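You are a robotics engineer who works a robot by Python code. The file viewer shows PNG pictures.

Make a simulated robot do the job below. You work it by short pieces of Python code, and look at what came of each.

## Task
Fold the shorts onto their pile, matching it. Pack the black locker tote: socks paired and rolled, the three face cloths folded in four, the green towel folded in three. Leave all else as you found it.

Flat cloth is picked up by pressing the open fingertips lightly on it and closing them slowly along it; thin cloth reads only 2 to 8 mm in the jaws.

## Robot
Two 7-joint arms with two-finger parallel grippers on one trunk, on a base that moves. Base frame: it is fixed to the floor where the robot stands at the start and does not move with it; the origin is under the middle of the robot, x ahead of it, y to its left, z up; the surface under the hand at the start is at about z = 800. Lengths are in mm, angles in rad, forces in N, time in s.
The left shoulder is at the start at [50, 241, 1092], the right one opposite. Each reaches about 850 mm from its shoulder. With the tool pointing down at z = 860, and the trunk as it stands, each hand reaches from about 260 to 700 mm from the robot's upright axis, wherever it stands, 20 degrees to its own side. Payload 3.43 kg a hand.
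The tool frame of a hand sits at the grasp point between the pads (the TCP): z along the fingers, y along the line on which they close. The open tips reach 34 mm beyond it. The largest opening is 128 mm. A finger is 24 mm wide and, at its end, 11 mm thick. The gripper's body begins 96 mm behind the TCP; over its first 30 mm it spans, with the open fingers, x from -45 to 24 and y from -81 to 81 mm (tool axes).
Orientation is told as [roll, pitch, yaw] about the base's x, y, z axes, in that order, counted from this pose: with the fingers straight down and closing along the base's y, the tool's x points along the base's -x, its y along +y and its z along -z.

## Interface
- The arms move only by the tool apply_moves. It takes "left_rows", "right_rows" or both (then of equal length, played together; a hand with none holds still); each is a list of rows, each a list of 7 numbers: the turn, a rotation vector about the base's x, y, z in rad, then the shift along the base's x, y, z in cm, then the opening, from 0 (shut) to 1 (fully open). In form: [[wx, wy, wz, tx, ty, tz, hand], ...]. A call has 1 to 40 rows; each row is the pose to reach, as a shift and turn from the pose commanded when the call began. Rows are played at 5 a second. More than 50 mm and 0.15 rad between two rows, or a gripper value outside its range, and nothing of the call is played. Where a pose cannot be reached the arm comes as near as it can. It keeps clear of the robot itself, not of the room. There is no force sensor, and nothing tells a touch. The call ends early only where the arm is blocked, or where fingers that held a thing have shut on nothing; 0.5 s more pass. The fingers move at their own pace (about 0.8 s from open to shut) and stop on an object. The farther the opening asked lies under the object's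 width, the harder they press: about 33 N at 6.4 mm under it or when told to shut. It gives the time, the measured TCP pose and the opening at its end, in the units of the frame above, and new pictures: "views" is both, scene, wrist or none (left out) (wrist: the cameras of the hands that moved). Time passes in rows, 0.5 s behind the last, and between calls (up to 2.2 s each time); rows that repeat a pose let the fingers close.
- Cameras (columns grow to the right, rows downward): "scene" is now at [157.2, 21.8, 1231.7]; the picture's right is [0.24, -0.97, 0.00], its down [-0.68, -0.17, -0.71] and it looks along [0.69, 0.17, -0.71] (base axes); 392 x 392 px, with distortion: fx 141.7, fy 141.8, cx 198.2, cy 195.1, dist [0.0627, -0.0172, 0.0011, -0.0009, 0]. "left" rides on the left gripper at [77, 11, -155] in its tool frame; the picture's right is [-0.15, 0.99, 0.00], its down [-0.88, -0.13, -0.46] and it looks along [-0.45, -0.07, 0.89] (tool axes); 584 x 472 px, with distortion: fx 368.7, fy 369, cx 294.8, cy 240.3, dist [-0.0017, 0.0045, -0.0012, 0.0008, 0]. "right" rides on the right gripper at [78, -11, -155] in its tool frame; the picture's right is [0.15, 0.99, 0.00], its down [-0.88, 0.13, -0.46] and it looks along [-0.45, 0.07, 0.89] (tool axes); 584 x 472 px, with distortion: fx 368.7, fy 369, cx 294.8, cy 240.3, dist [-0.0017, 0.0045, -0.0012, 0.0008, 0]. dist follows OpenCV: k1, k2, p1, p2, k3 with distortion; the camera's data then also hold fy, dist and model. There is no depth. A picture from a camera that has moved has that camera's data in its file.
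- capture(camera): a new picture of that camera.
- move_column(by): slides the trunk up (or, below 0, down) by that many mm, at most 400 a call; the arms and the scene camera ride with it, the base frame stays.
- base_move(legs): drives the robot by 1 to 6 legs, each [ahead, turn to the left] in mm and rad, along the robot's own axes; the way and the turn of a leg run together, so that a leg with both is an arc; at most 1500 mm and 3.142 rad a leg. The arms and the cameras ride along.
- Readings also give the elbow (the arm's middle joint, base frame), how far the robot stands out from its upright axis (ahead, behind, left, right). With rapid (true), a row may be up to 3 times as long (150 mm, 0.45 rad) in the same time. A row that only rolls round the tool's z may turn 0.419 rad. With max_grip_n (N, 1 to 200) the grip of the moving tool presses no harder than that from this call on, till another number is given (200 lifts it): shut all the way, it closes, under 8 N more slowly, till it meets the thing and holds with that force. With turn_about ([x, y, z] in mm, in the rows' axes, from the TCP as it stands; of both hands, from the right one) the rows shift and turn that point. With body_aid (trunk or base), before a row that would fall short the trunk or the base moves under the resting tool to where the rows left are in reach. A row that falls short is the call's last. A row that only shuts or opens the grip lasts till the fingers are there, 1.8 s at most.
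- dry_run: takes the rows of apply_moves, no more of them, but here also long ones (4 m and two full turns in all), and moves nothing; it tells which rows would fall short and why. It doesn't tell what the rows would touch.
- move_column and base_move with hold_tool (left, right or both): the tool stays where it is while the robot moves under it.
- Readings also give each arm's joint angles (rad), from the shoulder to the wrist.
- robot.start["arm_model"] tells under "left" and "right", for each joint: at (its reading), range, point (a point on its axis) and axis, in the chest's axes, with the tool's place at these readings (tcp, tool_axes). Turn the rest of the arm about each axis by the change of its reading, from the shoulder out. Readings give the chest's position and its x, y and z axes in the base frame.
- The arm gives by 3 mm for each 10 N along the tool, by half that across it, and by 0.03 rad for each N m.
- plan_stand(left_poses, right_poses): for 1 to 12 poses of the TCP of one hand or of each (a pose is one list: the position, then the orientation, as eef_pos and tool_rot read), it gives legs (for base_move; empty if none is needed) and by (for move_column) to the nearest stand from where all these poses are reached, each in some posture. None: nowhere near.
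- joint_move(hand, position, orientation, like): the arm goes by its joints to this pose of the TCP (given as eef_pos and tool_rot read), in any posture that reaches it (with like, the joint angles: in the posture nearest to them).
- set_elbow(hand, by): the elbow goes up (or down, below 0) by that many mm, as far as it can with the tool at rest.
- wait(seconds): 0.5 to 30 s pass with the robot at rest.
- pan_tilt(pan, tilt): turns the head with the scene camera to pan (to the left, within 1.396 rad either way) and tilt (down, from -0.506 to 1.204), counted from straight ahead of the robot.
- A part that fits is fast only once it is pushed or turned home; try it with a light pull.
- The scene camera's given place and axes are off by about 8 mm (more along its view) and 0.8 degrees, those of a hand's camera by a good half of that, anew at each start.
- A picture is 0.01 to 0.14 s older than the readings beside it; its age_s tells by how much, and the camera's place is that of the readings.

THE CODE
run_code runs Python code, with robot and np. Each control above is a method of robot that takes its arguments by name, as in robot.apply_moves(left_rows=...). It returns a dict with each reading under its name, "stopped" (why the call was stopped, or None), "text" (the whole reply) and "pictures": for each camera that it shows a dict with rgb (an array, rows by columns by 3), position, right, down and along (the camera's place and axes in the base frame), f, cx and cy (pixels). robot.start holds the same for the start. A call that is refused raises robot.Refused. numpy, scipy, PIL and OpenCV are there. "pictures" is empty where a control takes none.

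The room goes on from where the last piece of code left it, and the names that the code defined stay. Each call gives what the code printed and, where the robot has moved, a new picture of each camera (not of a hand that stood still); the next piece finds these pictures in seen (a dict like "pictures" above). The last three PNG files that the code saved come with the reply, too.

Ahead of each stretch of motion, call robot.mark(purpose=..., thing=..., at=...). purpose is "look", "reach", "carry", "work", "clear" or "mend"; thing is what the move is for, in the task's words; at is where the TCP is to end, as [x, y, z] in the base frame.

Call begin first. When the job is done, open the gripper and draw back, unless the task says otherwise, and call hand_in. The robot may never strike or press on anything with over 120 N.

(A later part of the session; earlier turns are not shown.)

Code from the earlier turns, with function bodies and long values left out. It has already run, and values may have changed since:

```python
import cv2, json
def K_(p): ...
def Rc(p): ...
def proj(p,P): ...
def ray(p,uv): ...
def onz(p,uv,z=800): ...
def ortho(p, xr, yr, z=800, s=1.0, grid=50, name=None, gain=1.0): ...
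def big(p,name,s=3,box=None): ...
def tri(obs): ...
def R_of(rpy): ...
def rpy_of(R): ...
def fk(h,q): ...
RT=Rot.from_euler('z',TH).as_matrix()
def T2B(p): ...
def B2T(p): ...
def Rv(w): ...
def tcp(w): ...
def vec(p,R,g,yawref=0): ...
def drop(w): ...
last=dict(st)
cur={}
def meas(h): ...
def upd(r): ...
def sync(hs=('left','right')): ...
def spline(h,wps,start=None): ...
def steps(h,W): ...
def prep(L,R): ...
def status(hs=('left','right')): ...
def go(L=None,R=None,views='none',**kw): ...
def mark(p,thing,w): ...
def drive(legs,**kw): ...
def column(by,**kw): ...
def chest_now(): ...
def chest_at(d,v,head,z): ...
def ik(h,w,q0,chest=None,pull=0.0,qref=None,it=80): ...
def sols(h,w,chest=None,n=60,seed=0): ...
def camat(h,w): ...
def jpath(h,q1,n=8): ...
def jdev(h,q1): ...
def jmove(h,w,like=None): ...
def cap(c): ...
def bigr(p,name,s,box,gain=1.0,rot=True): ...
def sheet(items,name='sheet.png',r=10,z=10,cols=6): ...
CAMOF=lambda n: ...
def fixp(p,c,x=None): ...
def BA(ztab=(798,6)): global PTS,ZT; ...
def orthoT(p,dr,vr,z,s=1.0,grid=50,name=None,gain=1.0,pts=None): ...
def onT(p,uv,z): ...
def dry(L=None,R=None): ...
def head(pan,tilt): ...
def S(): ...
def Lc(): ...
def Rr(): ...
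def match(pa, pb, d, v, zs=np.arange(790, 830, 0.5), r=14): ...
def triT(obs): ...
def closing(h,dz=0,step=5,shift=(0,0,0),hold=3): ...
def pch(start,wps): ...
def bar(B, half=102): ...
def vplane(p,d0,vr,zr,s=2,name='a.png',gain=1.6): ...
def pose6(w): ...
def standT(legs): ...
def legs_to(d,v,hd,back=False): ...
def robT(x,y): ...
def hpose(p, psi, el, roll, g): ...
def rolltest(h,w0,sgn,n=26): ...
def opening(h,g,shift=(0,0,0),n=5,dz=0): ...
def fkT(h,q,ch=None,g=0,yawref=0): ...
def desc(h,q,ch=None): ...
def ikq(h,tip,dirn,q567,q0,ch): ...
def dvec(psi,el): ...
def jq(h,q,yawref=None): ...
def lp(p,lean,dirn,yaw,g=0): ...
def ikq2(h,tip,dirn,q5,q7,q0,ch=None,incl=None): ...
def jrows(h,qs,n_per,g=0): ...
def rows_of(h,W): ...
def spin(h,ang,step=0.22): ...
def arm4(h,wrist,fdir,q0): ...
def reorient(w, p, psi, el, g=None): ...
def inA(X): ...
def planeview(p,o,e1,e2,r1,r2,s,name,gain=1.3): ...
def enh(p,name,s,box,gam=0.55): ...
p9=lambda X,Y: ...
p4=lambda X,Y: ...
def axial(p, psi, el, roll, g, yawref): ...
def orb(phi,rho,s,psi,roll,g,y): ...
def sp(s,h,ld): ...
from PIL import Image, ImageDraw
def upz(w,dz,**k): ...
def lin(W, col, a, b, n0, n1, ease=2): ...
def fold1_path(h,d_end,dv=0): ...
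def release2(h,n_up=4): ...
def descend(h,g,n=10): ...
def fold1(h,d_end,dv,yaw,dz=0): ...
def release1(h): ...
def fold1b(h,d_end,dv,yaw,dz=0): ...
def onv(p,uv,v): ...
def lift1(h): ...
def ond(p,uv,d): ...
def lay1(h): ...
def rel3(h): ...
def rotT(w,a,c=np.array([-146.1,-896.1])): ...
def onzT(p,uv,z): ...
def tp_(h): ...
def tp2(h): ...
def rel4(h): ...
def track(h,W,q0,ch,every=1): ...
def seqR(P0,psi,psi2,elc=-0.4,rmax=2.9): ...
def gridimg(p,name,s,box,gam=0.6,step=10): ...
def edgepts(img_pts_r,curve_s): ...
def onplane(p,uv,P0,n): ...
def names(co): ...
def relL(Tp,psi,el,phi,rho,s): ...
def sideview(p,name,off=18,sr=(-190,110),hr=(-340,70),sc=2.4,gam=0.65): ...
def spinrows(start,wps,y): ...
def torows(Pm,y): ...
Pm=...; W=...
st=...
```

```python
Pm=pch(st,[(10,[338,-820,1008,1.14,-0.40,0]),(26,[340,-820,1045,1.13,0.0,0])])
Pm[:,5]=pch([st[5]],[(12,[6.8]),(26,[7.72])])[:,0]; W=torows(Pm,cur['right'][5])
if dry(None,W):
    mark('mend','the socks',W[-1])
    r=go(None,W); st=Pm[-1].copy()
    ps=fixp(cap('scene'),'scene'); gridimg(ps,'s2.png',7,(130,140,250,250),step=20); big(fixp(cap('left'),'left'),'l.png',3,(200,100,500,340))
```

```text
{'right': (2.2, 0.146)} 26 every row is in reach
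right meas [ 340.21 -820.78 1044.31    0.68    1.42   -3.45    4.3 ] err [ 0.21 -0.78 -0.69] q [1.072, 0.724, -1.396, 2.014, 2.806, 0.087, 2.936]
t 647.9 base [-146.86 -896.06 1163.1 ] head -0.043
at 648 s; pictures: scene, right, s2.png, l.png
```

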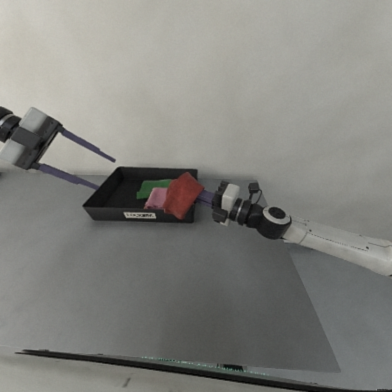

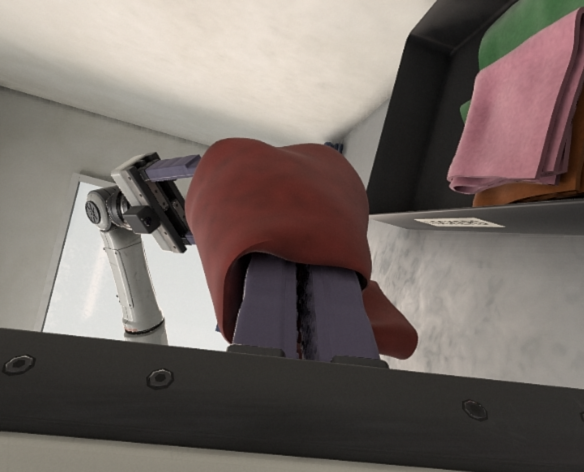

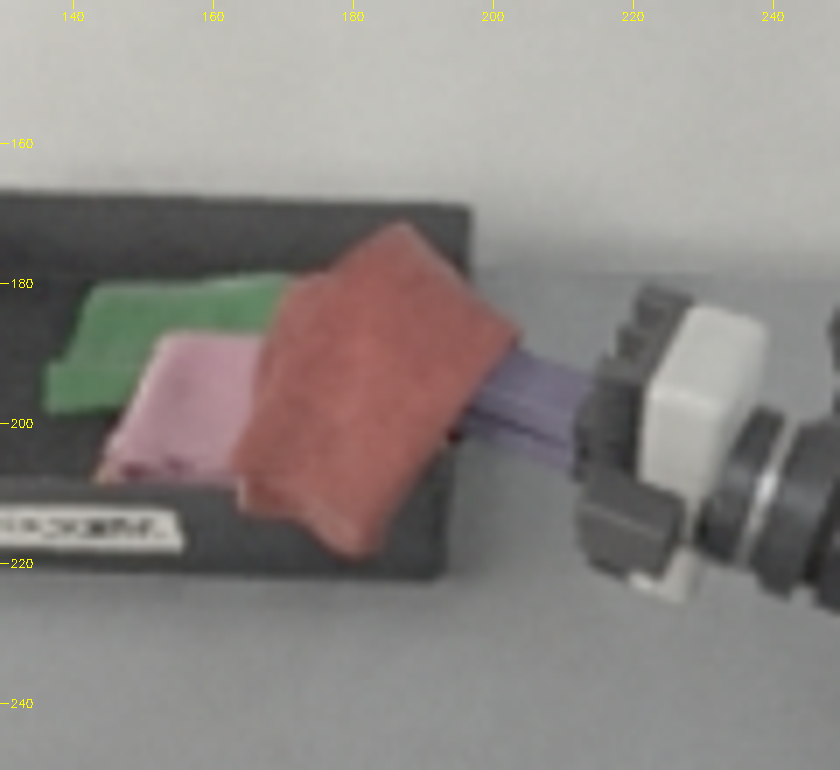

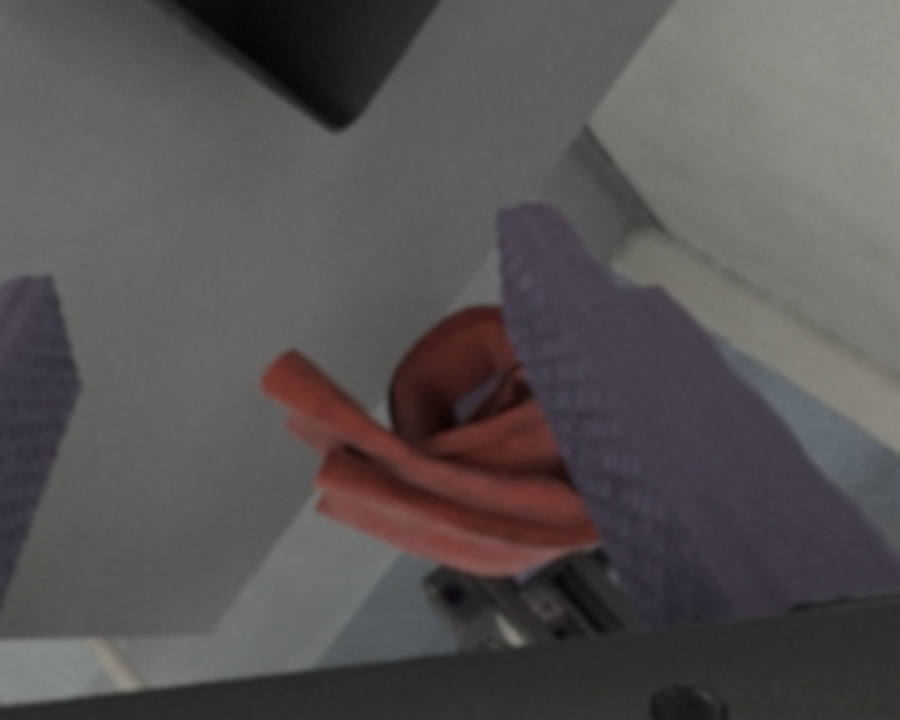

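```python
sync()
tipR=cur['right'][:3].copy(); aR=RT.T@Rv(cur['right'])[:,2]; psiR=np.arctan2(aR[1],aR[0]); print(tipR,aR,psiR)
yawL=-1.571+(psiR-1.571)
wh=np.array([*(tipR+50*aR+[0,0,80]),-0.15*np.cos(psiR),-0.15*np.sin(psiR),yawL,105])
L=spline('left',[(8,[365,-690,1125,0.08,-0.45,-2.15,95]),(16,wh)])
if dry(L):
    mark('mend','the socks',wh)
    r=go(L)
    pl=fixp(cap('left'),'left'); gridimg(pl,'l.png',3.2,(140,100,450,350),step=20)
    ps=fixp(cap('scene'),'scene'); gridimg(ps,'s2.png',7,(120,120,250,240),step=20)
```

```text
[ 340.21 -820.78 1044.31] [0.43 0.9  0.  ] 1.1256443796748692
{'left': (17.3, 0.063)} 16 every row is in reach
left meas [ 361.85 -775.38 1124.87   -0.07   -0.13   -2.02  105.7 ] err [0.11 0.27 0.41] q [1.984, 0.469, -1.501, 1.201, 1.983, -1.88, -1.133]
t 652.0 base [-146.86 -895.96 1163.  ] head -0.043
at 652 s; pictures: scene, left, l.png, s2.png
```

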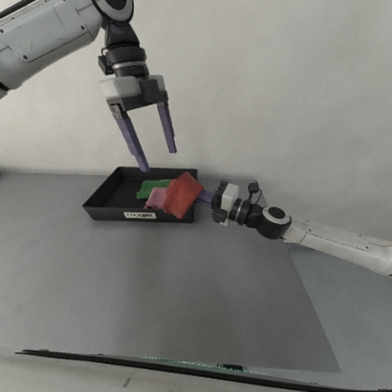

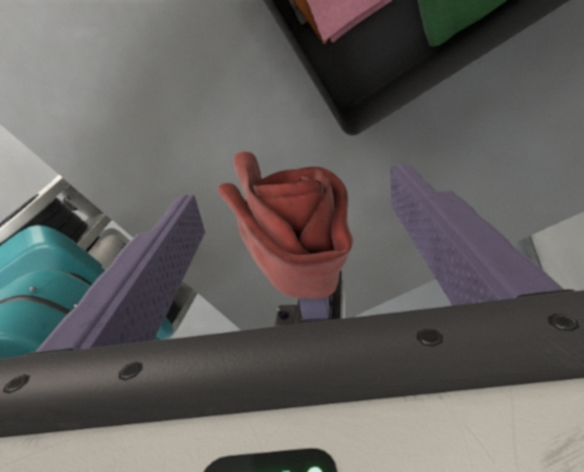

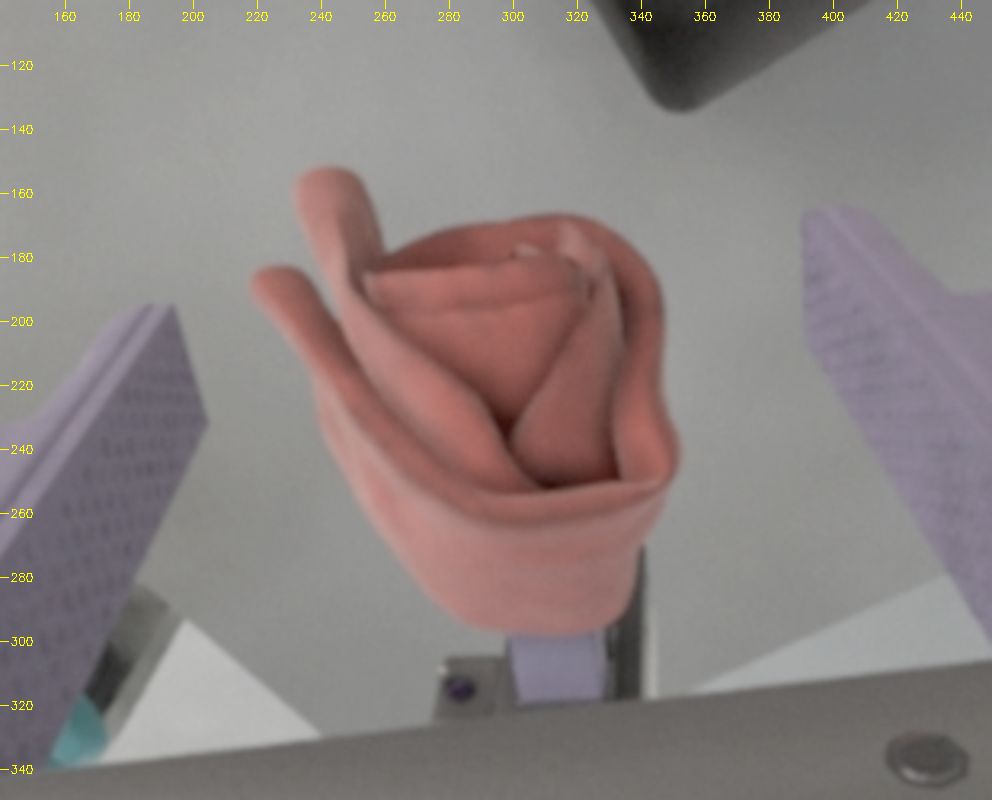

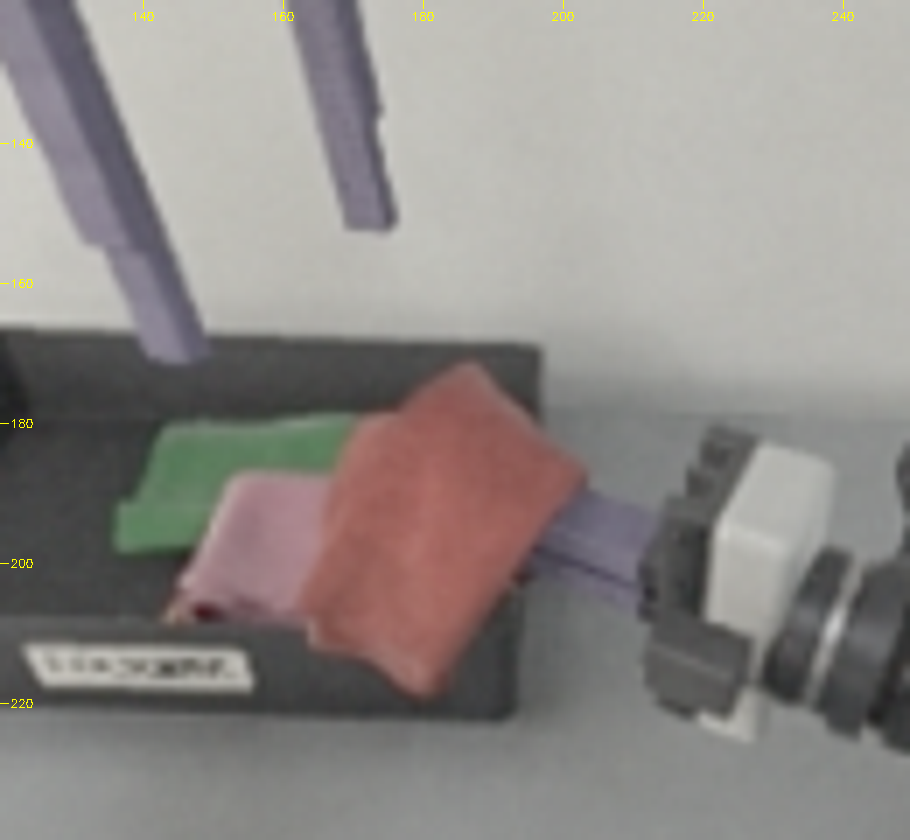

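```python
nR=np.array([np.sin(psiR),-np.cos(psiR),0])
def rel(X): X=np.array(X)-tipR; return np.array([X@aR,X@nR,X[2]]).round(0)
for nme,a,b in (('top',[186.5,171.5],[350,245]),('outer cuff',[162.5,205],[219,188]),('inner cuff',[164,212],[233,156]),('inner',[171,179],[320,172]),('inner2',[171,179],[342,190]),('top2',[177,178.5],[290,255])):
    X,res=triT([(ps,a),(pl,b)]); print(nme,rel(X),np.round(res,1).tolist())
im=np.array(Image.open('l.png'))
for s in (0,10,20,30):
    pts=[proj(pl,T2B(tipR+s*aR+x*nR+[0,0,z])) for x,z in ((-12,-13),(12,-13),(12,13),(-12,13))]
    pts=(np.array(pts).reshape(-1,2)+0.5-[140,100])*3.2
    cv2.polylines(im,[pts.astype(np.int32)],True,(0,255,0) if s==0 else (0,200,255),1)
Image.fromarray(im).save('l2.png')
```

```text
top [-13.  33.  41.] [[0.2, -0.1], [-0.8, -0.6]]
outer cuff [ 13. -67. -26.] [[-0.3, 0.1], [1.0, 0.5]]
inner cuff [ 22. -58. -70.] [[-0.0, 0.0], [0.1, 0.1]]
inner [34. 16.  9.] [[0.8, -0.5], [-3.5, -2.2]]
inner2 [27. 22. 15.] [[3.5, -2.3], [-15.8, -9.3]]
top2 [-12. -13.  44.] [[0.6, -0.4], [-2.2, -1.5]]
at 652 s; pictures: l2.png
```

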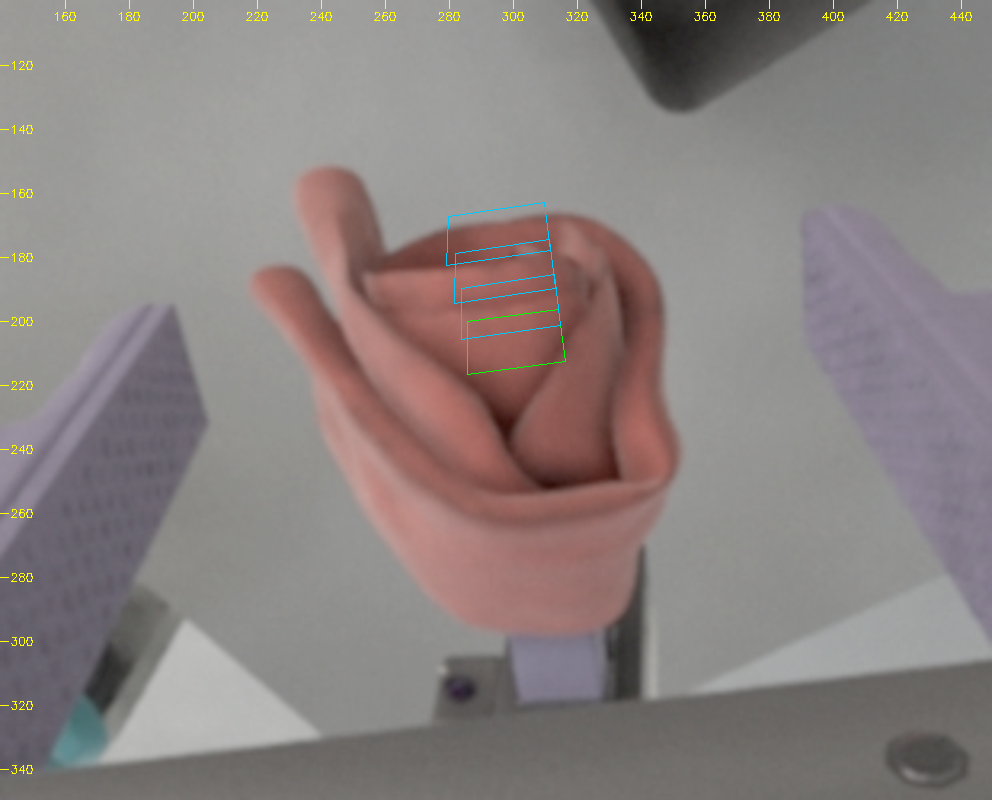

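```python
sync(['left'])
def lw(s,n_,z,g,ln=0): return np.array([*(tipR+s*aR+n_*nR+[0,0,z]),-ln*np.cos(psiR),-ln*np.sin(psiR),yawL,g])
L=spline('left',[(5,lw(32,-12,25,126,0.07)),(11,lw(15.5,-12,-43,126))])
C=[lw(15.5,-12*(g-26)/100 if g>26 else 0,-43,g) for g in (112,98,84,70,58,46,36,26,14,0,0)]
L=np.vstack([L,C])
if dry(L):
    mark('mend','the socks',L[-1])
    r=go(L)
    pl=fixp(cap('left'),'left'); gridimg(pl,'l.png',3.2,(140,90,450,340),step=20)
    ps=fixp(cap('scene'),'scene'); gridimg(ps,'s2.png',7,(120,130,250,240),step=20); big(fixp(cap('right'),'right'),'r.png',1.5)
```

```text
{'left': (15.9, 0.02)} 22 every row is in reach
left meas [ 346.24 -807.21 1001.1    -0.     -0.01   -2.01   34.7 ] err [-0.65 -0.42 -0.26] q [1.843, 0.464, -1.616, 1.517, 1.813, -1.656, -0.908]
t 657.1 base [-146.86 -896.06 1163.3 ] head -0.043
at 657 s; pictures: scene, left, l.png, s2.png, r.png
```

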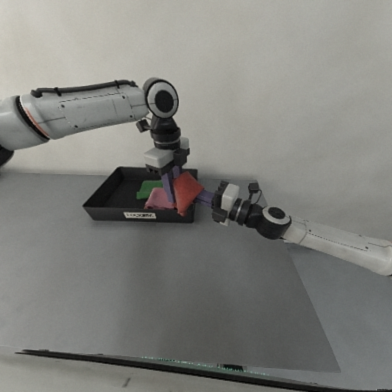

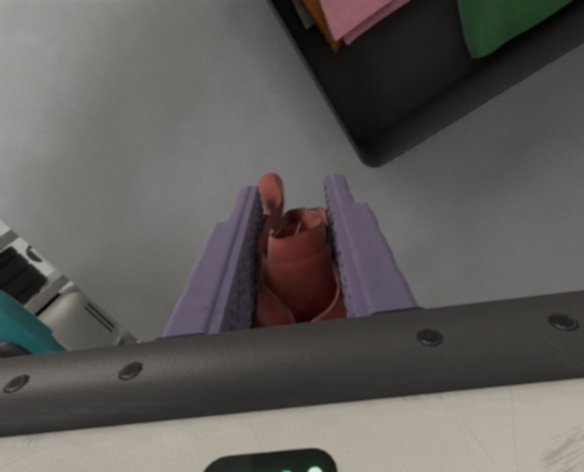

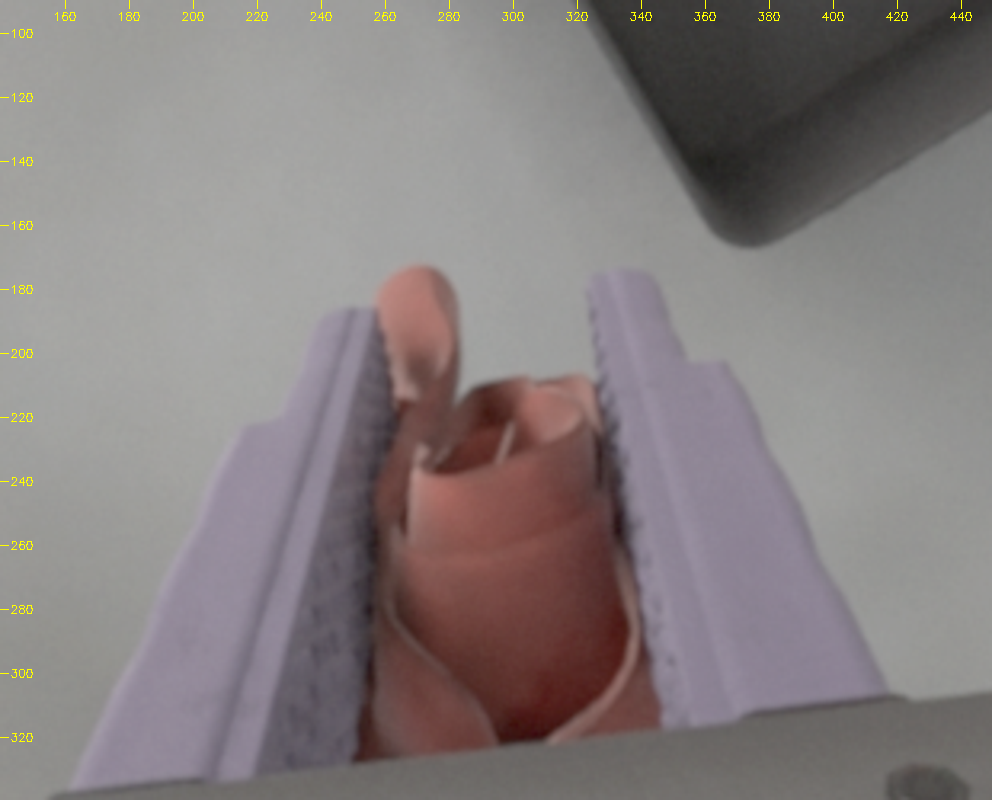

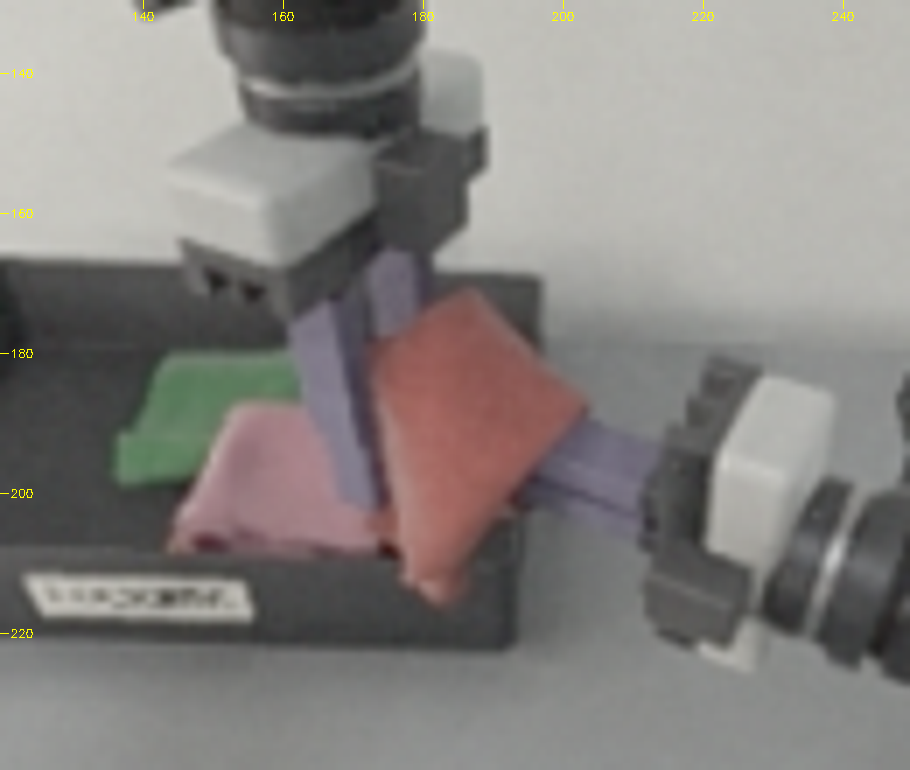

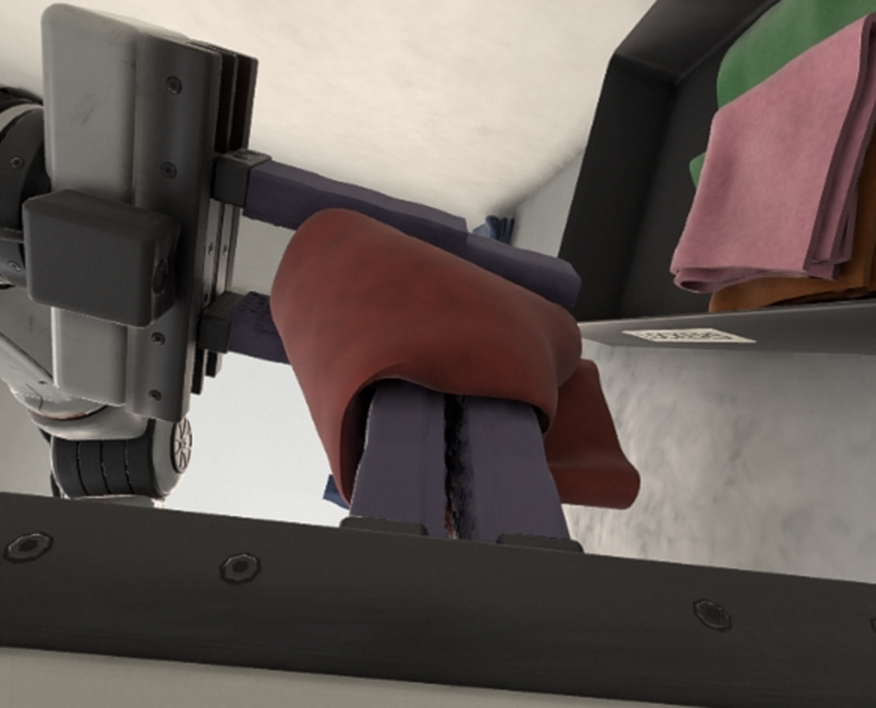

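```python
wR=cur['right'].copy(); wR[6]=12.5
L=np.array([lw(s,0,-43,0) for s in (15.5,15.5,15.5,15.5,17.5,20,22.5,24,25,26,28,31,34,37)])
R=np.array([wR]*len(L))
if dry(L,R):
    r=go(L,R)
    pl=fixp(cap('left'),'left'); gridimg(pl,'l.png',3.2,(140,90,450,340),step=20)
    ps=fixp(cap('scene'),'scene'); gridimg(ps,'s2.png',7,(120,130,250,240),step=20); big(fixp(cap('right'),'right'),'r.png',1.5)
```

```text
{'left': (3.0, 0.0), 'right': (0.0, 0.0)} 14 every row is in reach
left meas [ 355.69 -787.78 1001.3     0.     -0.     -2.01    3.1 ] err [-0.44 -0.4  -0.13] q [1.838, 0.499, -1.614, 1.503, 1.799, -1.669, -0.956]
right meas [ 340.5  -819.56 1044.94    0.67    1.42   -3.45   11.8 ] err [0.29 1.22 0.63] q [1.084, 0.723, -1.405, 2.011, 2.817, 0.087, 2.941]
t 660.6 base [-146.86 -895.96 1163.3 ] head -0.043
at 662 s; pictures: scene, right, left, l.png, s2.png, r.png
```

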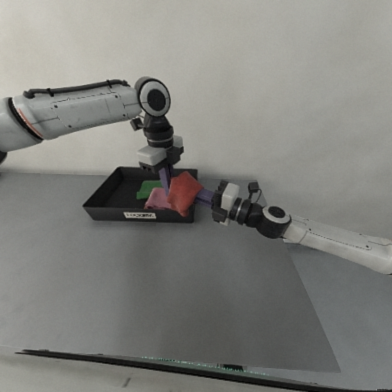

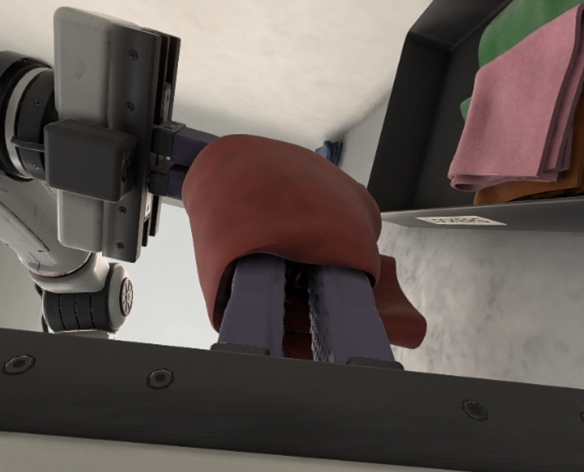

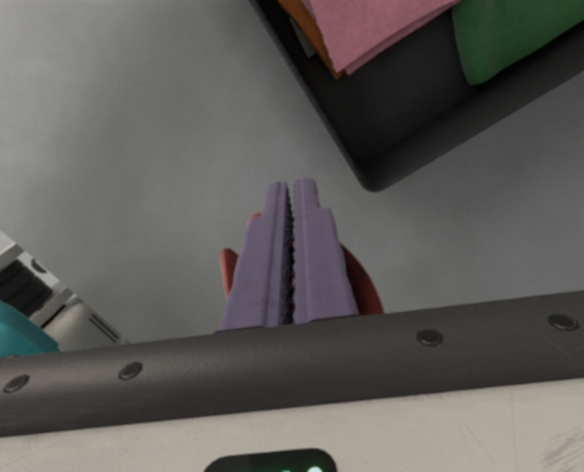

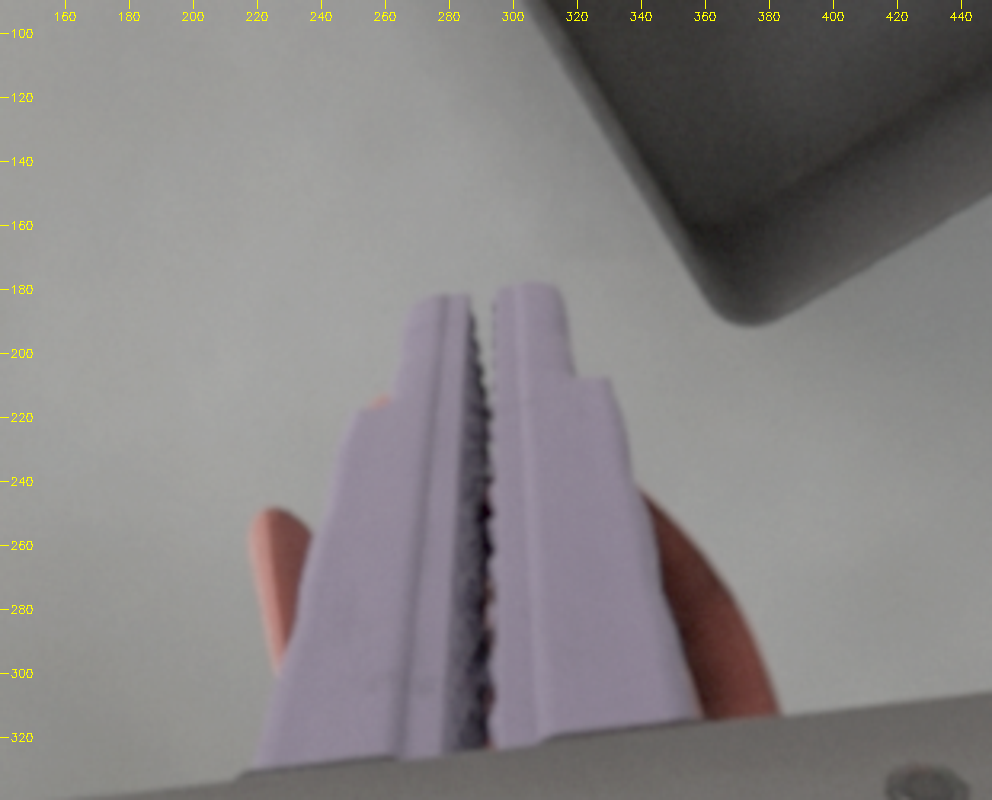

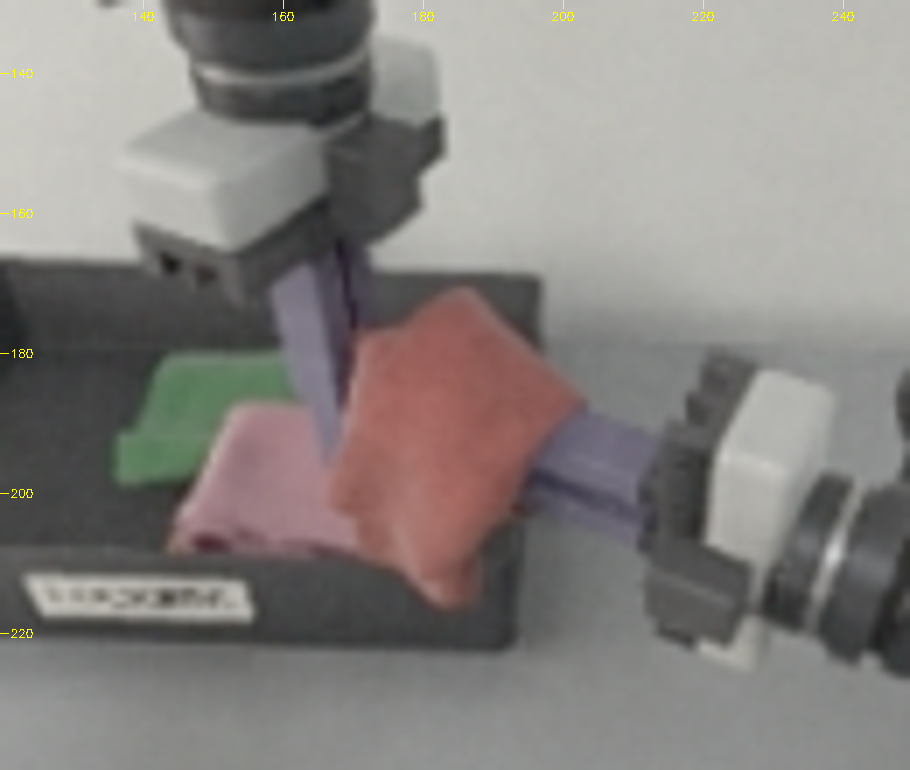

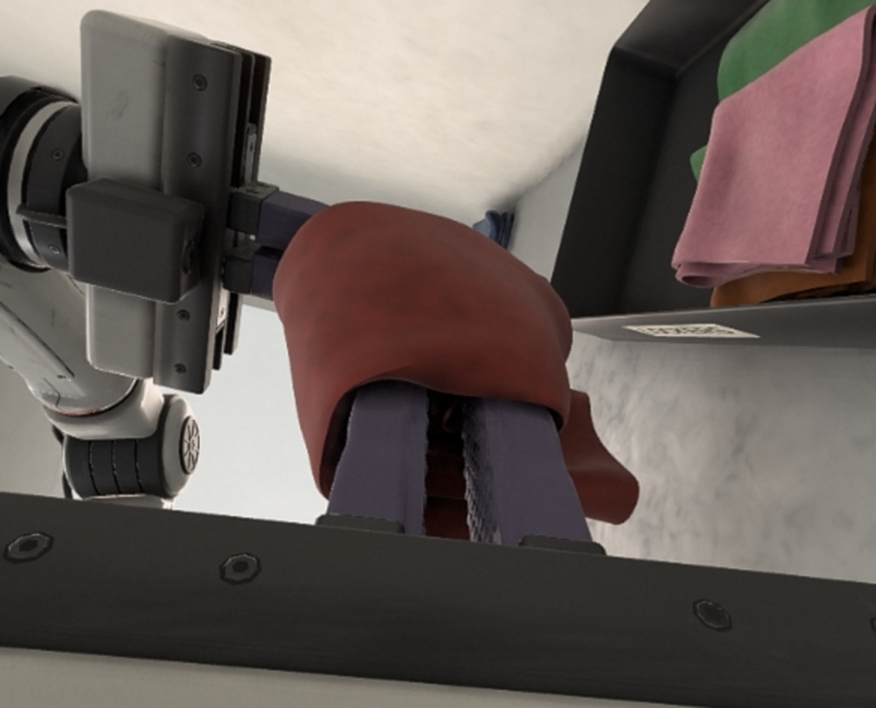

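```python
L=spline('left',[(3,lw(33,0,-42,30)),(6,lw(38,0,-15,55)),(11,lw(25,0,58,62,0.05)),(15,lw(-15,0,72,62,0.1))])
if dry(L):
    mark('mend','the socks',lw(-97,0,-25,30))
    r=go(L)
    pl=fixp(cap('left'),'left'); gridimg(pl,'l.png',3.2,(140,60,450,340),step=20)
    ps=fixp(cap('scene'),'scene'); gridimg(ps,'s2.png',7,(120,130,250,240),step=20); pr=fixp(cap('right'),'right'); gridimg(pr,'r.png',3,(150,110,470,380),step=20)
```

```text
{'left': (17.8, 0.016)} 15 every row is in reach
left meas [ 333.23 -834.25 1115.96   -0.04   -0.09   -2.01   62.  ] err [-0.51  0.06 -0.3 ] q [1.998, 0.377, -1.503, 1.316, 1.991, -1.82, -0.937]
t 666.1 base [-146.86 -895.96 1163.4 ] head -0.043
at 666 s; pictures: scene, left, l.png, s2.png, r.png
```

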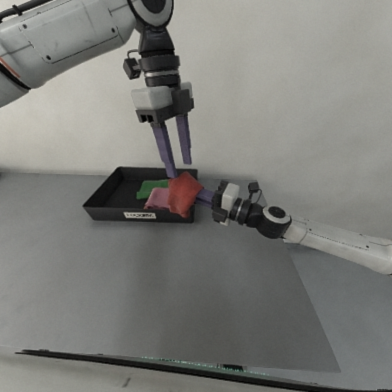

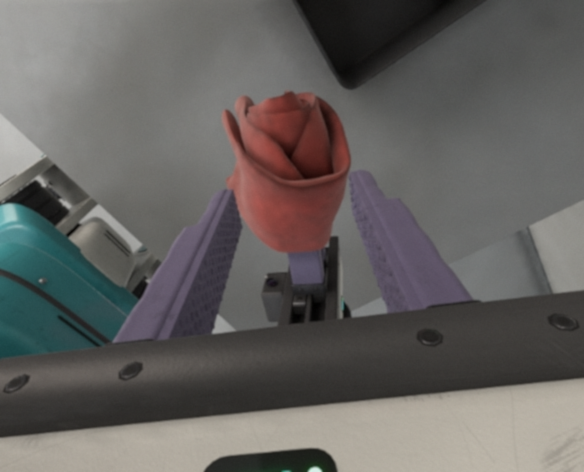

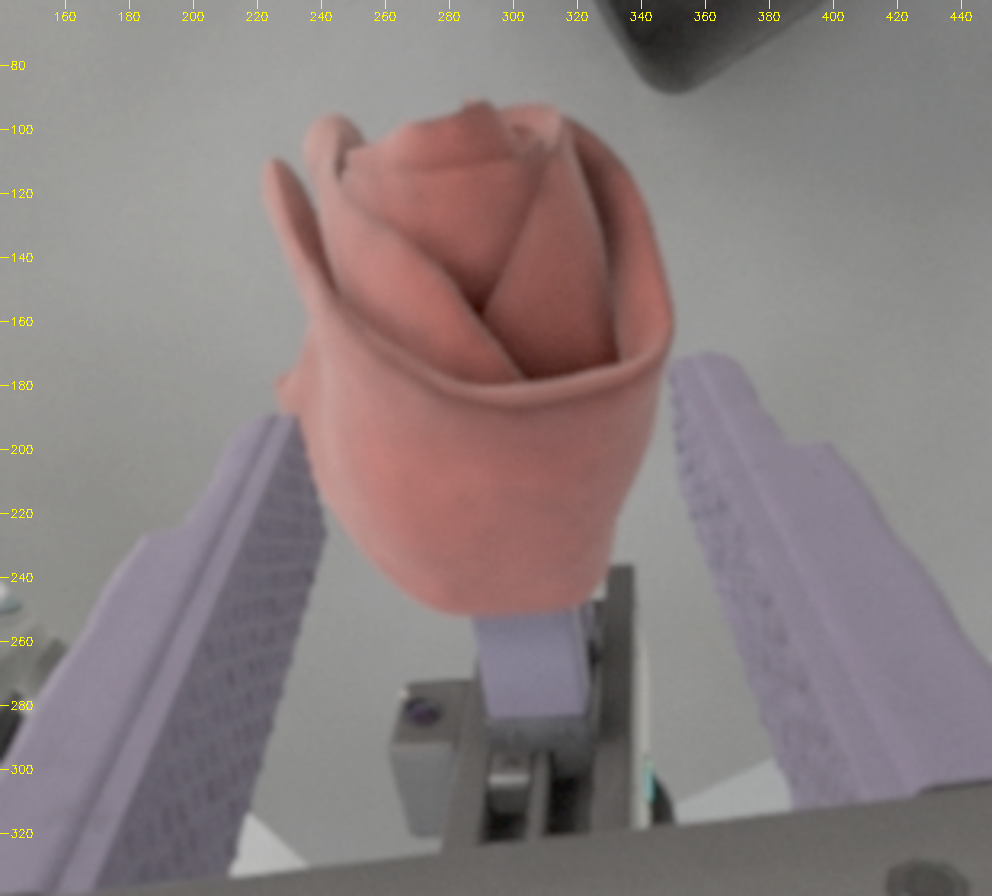

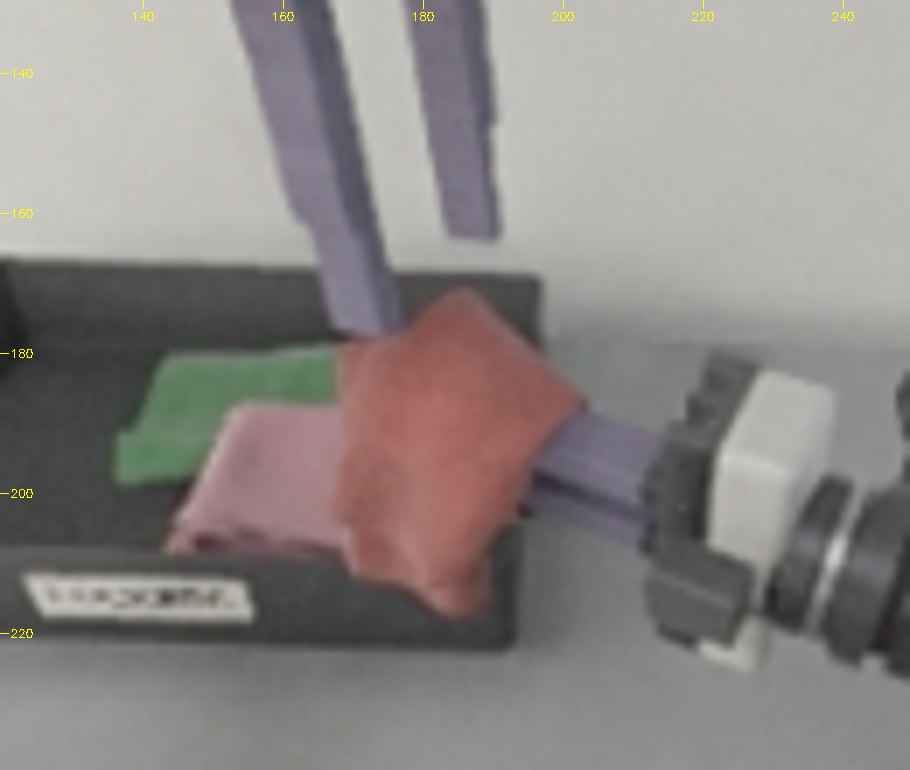

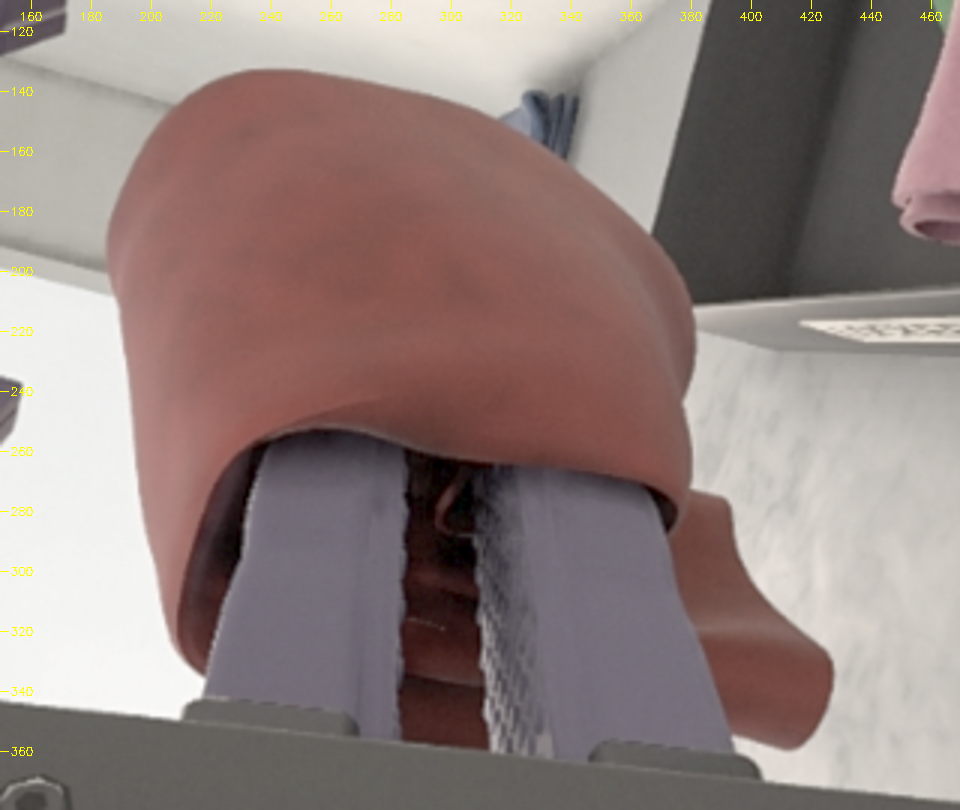

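```python
sync(['right'])
Rr_=RT.T@Rv(cur['right']); print(Rr_.round(3)); tipR2=cur['right'][:3]
xR,yR,zR=Rr_.T
print('x in (s,n,z)',[xR@aR,xR@nR,xR[2]],'y',[yR@aR,yR@nR,yR[2]])
def tool(X): return ((np.array(X)-tipR2)@Rr_).round(1)
sg=np.sign(yR[2])
print('rear edge on camera side',[tool(X) for X in onplane(pr,[[235,258],[260,252],[300,261],[340,266],[368,275]],tipR2+15*xR,xR)])
print('finger outer edges',[tool(X) for X in onplane(pr,[[237,260],[231,290],[218,340],[366,275],[376,305],[393,355],[213,345],[268,352]],tipR2+12*xR,xR)])
for hh in (24,28):
    print(hh,'top finger from left cam',[tool(X) for X in onplane(pl,[[288,253],[291,283],[318,253],[322,283],[300,251],[270,248]],tipR2+sg*hh*yR,yR)])
for nme,a,b in (('inner tip',[168,179],[289,92]),('outer cuff',[167.5,202],[225,110]),('inner cuff',[170,211],[243,96]),('rear corner',[187,217],[227,182]),('top',[185.5,171],[349,165])):
    X,res=triT([(ps,a),(pl,b)]); print(nme,rel(X),np.round(res,1).tolist())
```

```text
[[ 0.9   0.12  0.43]
 [-0.42 -0.06  0.9 ]
 [ 0.13 -0.99  0.  ]]
x in (s,n,z) [np.float64(0.00393790406983096), np.float64(0.9916847504076834), np.float64(0.12864251607417462)] y [np.float64(-0.0024853005283326122), np.float64(0.12864097361725416), np.float64(-0.9916910114858486)]
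rear edge on camera side [array([ 15. , -23. , -82.4]), array([ 15. , -15.4, -76.5]), array([ 15. ,  -1.9, -79.1]), array([ 15. ,  11.7, -79.1]), array([ 15. ,  20.7, -82.6])]
finger outer edges [array([ 12. , -22.7, -78.5]), array([ 12. , -22.1, -95.7]), array([  12. ,  -22.2, -116.6]), array([ 12. ,  21.6, -77.8]), array([ 12. ,  21.6, -94.6]), array([  12. ,   21.8, -115.2]), array([  12. ,  -23.1, -118.5]), array([  12. ,   -9.9, -118.8])]
24 top finger from left cam [array([ -9.7, -24. , -82.2]), array([ -11.8,  -24. , -111.8]), array([ 13.1, -24. , -83.7]), array([  13.1,  -24. , -113. ]), array([ -0.3, -24. , -81. ]), array([-22.7, -24. , -76.7])]
28 top finger from left cam [array([ -8.8, -28. , -79.4]), array([ -10.8,  -28. , -108.4]), array([ 13.6, -28. , -80.8]), array([  13.6,  -28. , -109.7]), array([  0.5, -28. , -78.2]), array([-21.6, -28. , -74. ])]
inner tip [34.  3. 18.] [[0.9, -0.3], [-4.1, -3.1]]
outer cuff [ 14. -45. -34.] [[-0.6, 0.1], [2.1, 1.5]]
inner cuff [ 15. -38. -82.] [[0.2, -0.0], [-0.6, -0.4]]
rear corner [-56. -58. -54.] [[-2.6, 0.8], [7.3, 5.3]]
top [-9. 34. 41.] [[0.3, -0.2], [-1.5, -1.2]]
at 666 s; pictures: none, as the robot has not moved
```

```python
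def lt(s,x,y,g,ln=0.04):
    z=yR*np.cos(ln)-zR*np.sin(ln); xx=zR*np.cos(ln)+yR*np.sin(ln); M=RT@np.c_[xx,np.cross(z,xx),z]
    return vec(T2B(tipR2+s*zR+x*xR+y*yR)-34*M[:,2],M,g,yawL)
sync(['left'])
L=spline('left',[(7,lt(-88,0.5,-58,52,0.06)),(10,lt(-101,0.5,-25,42)),(15,lt(-103,0.5,31,40)),(18,lt(-103,0.5,31,28.5))])
wR=cur['right'].copy(); wR[6]=0; R=np.array([wR]*len(L))
print(L[-1])
if dry(L,R):
    mark('mend','the socks',L[-1])
    r=go(L,R)
    pl=fixp(cap('left'),'left'); gridimg(pl,'l.png',2.6,(110,0,470,340),step=20)
    pr=fixp(cap('right'),'right'); big(pr,'r.png',1.5)
```

```text
[ 300.19 -915.06 1014.21    0.1    -0.09   -2.01   28.5 ]
{'left': (14.8, 0.027), 'right': (0.0, 0.0)} 18 every row is in reach
left meas [ 300.44 -914.87 1014.51    0.09   -0.1    -2.02   31.  ] err [0.25 0.19 0.3 ] q [1.899, 0.298, -1.59, 1.639, 1.813, -1.513, -0.63]
right meas [ 340.15 -820.03 1044.81    0.67    1.42   -3.45    4.7 ] err [ 0.   0.  -0.1] q [1.086, 0.724, -1.407, 2.014, 2.817, 0.086, 2.943]
t 670.4 base [-146.87 -896.16 1162.5 ] head -0.043
at 670 s; pictures: scene, right, left, l.png, r.png
```

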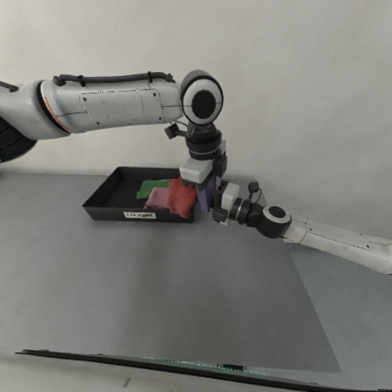

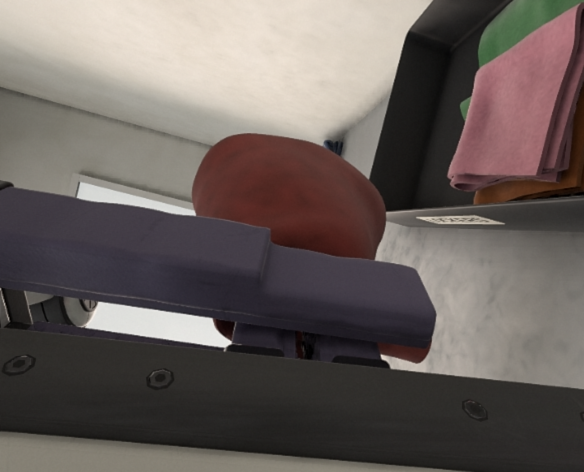

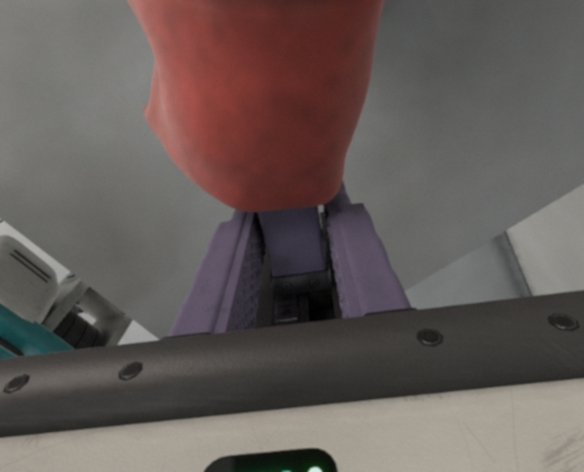

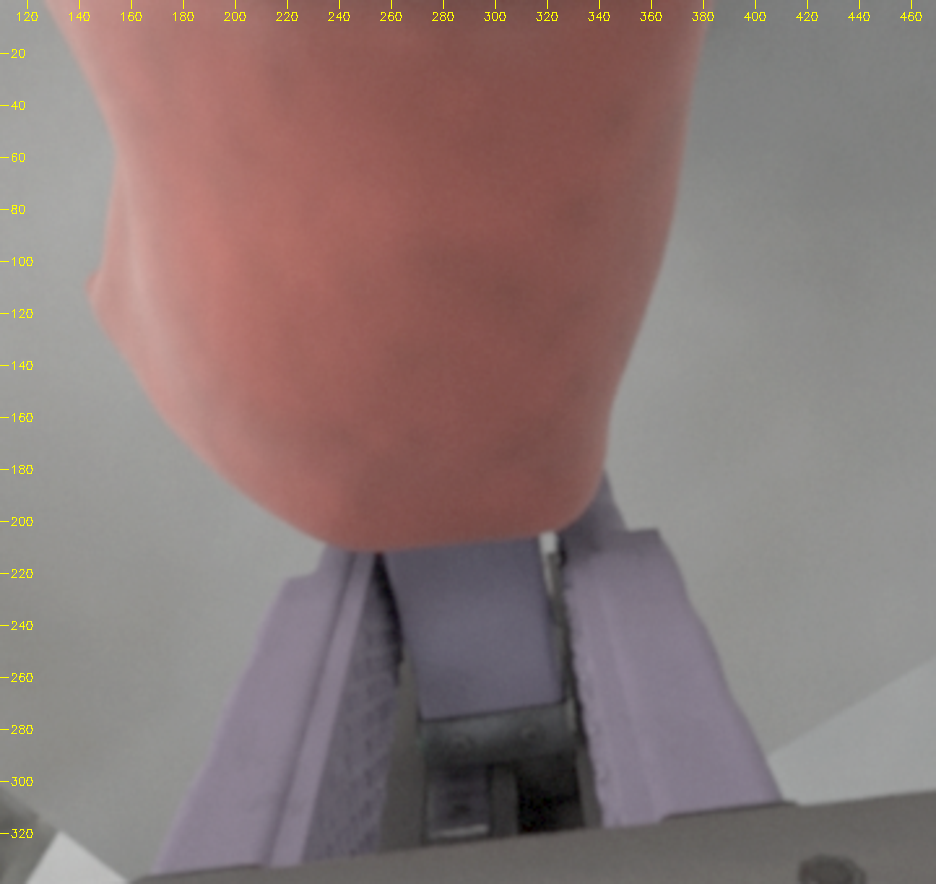

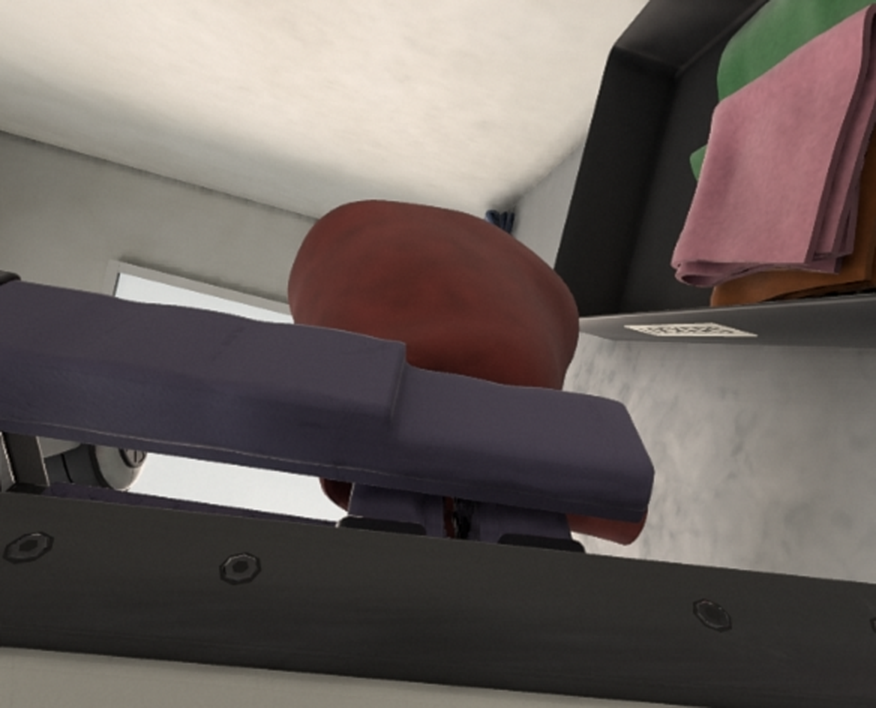

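```python
L=np.vstack([[lt(-103,0.5,31,26.5)]*2,spline('left',[(9,lt(-68,0.5,31,26.5))],start=lt(-103,0.5,31,26.5))])
if dry(L):
    r=go(L)
    pl=fixp(cap('left'),'left'); gridimg(pl,'l.png',2.6,(110,0,470,340),step=20)
    pr=fixp(cap('right'),'right'); big(pr,'r.png',1.5)
    ps=fixp(cap('scene'),'scene'); gridimg(ps,'s2.png',7,(120,130,250,240),step=20)
```

```text
{'left': (5.8, 0.0)} 11 every row is in reach
left meas [ 315.07 -883.43 1014.42    0.1    -0.1    -2.02   26.4 ] err [-0.08 -0.01  0.2 ] q [1.885, 0.382, -1.587, 1.655, 1.801, -1.529, -0.696]
t 673.4 base [-146.96 -896.05 1162.5 ] head -0.043
at 674 s; pictures: scene, left, l.png, r.png, s2.png
```

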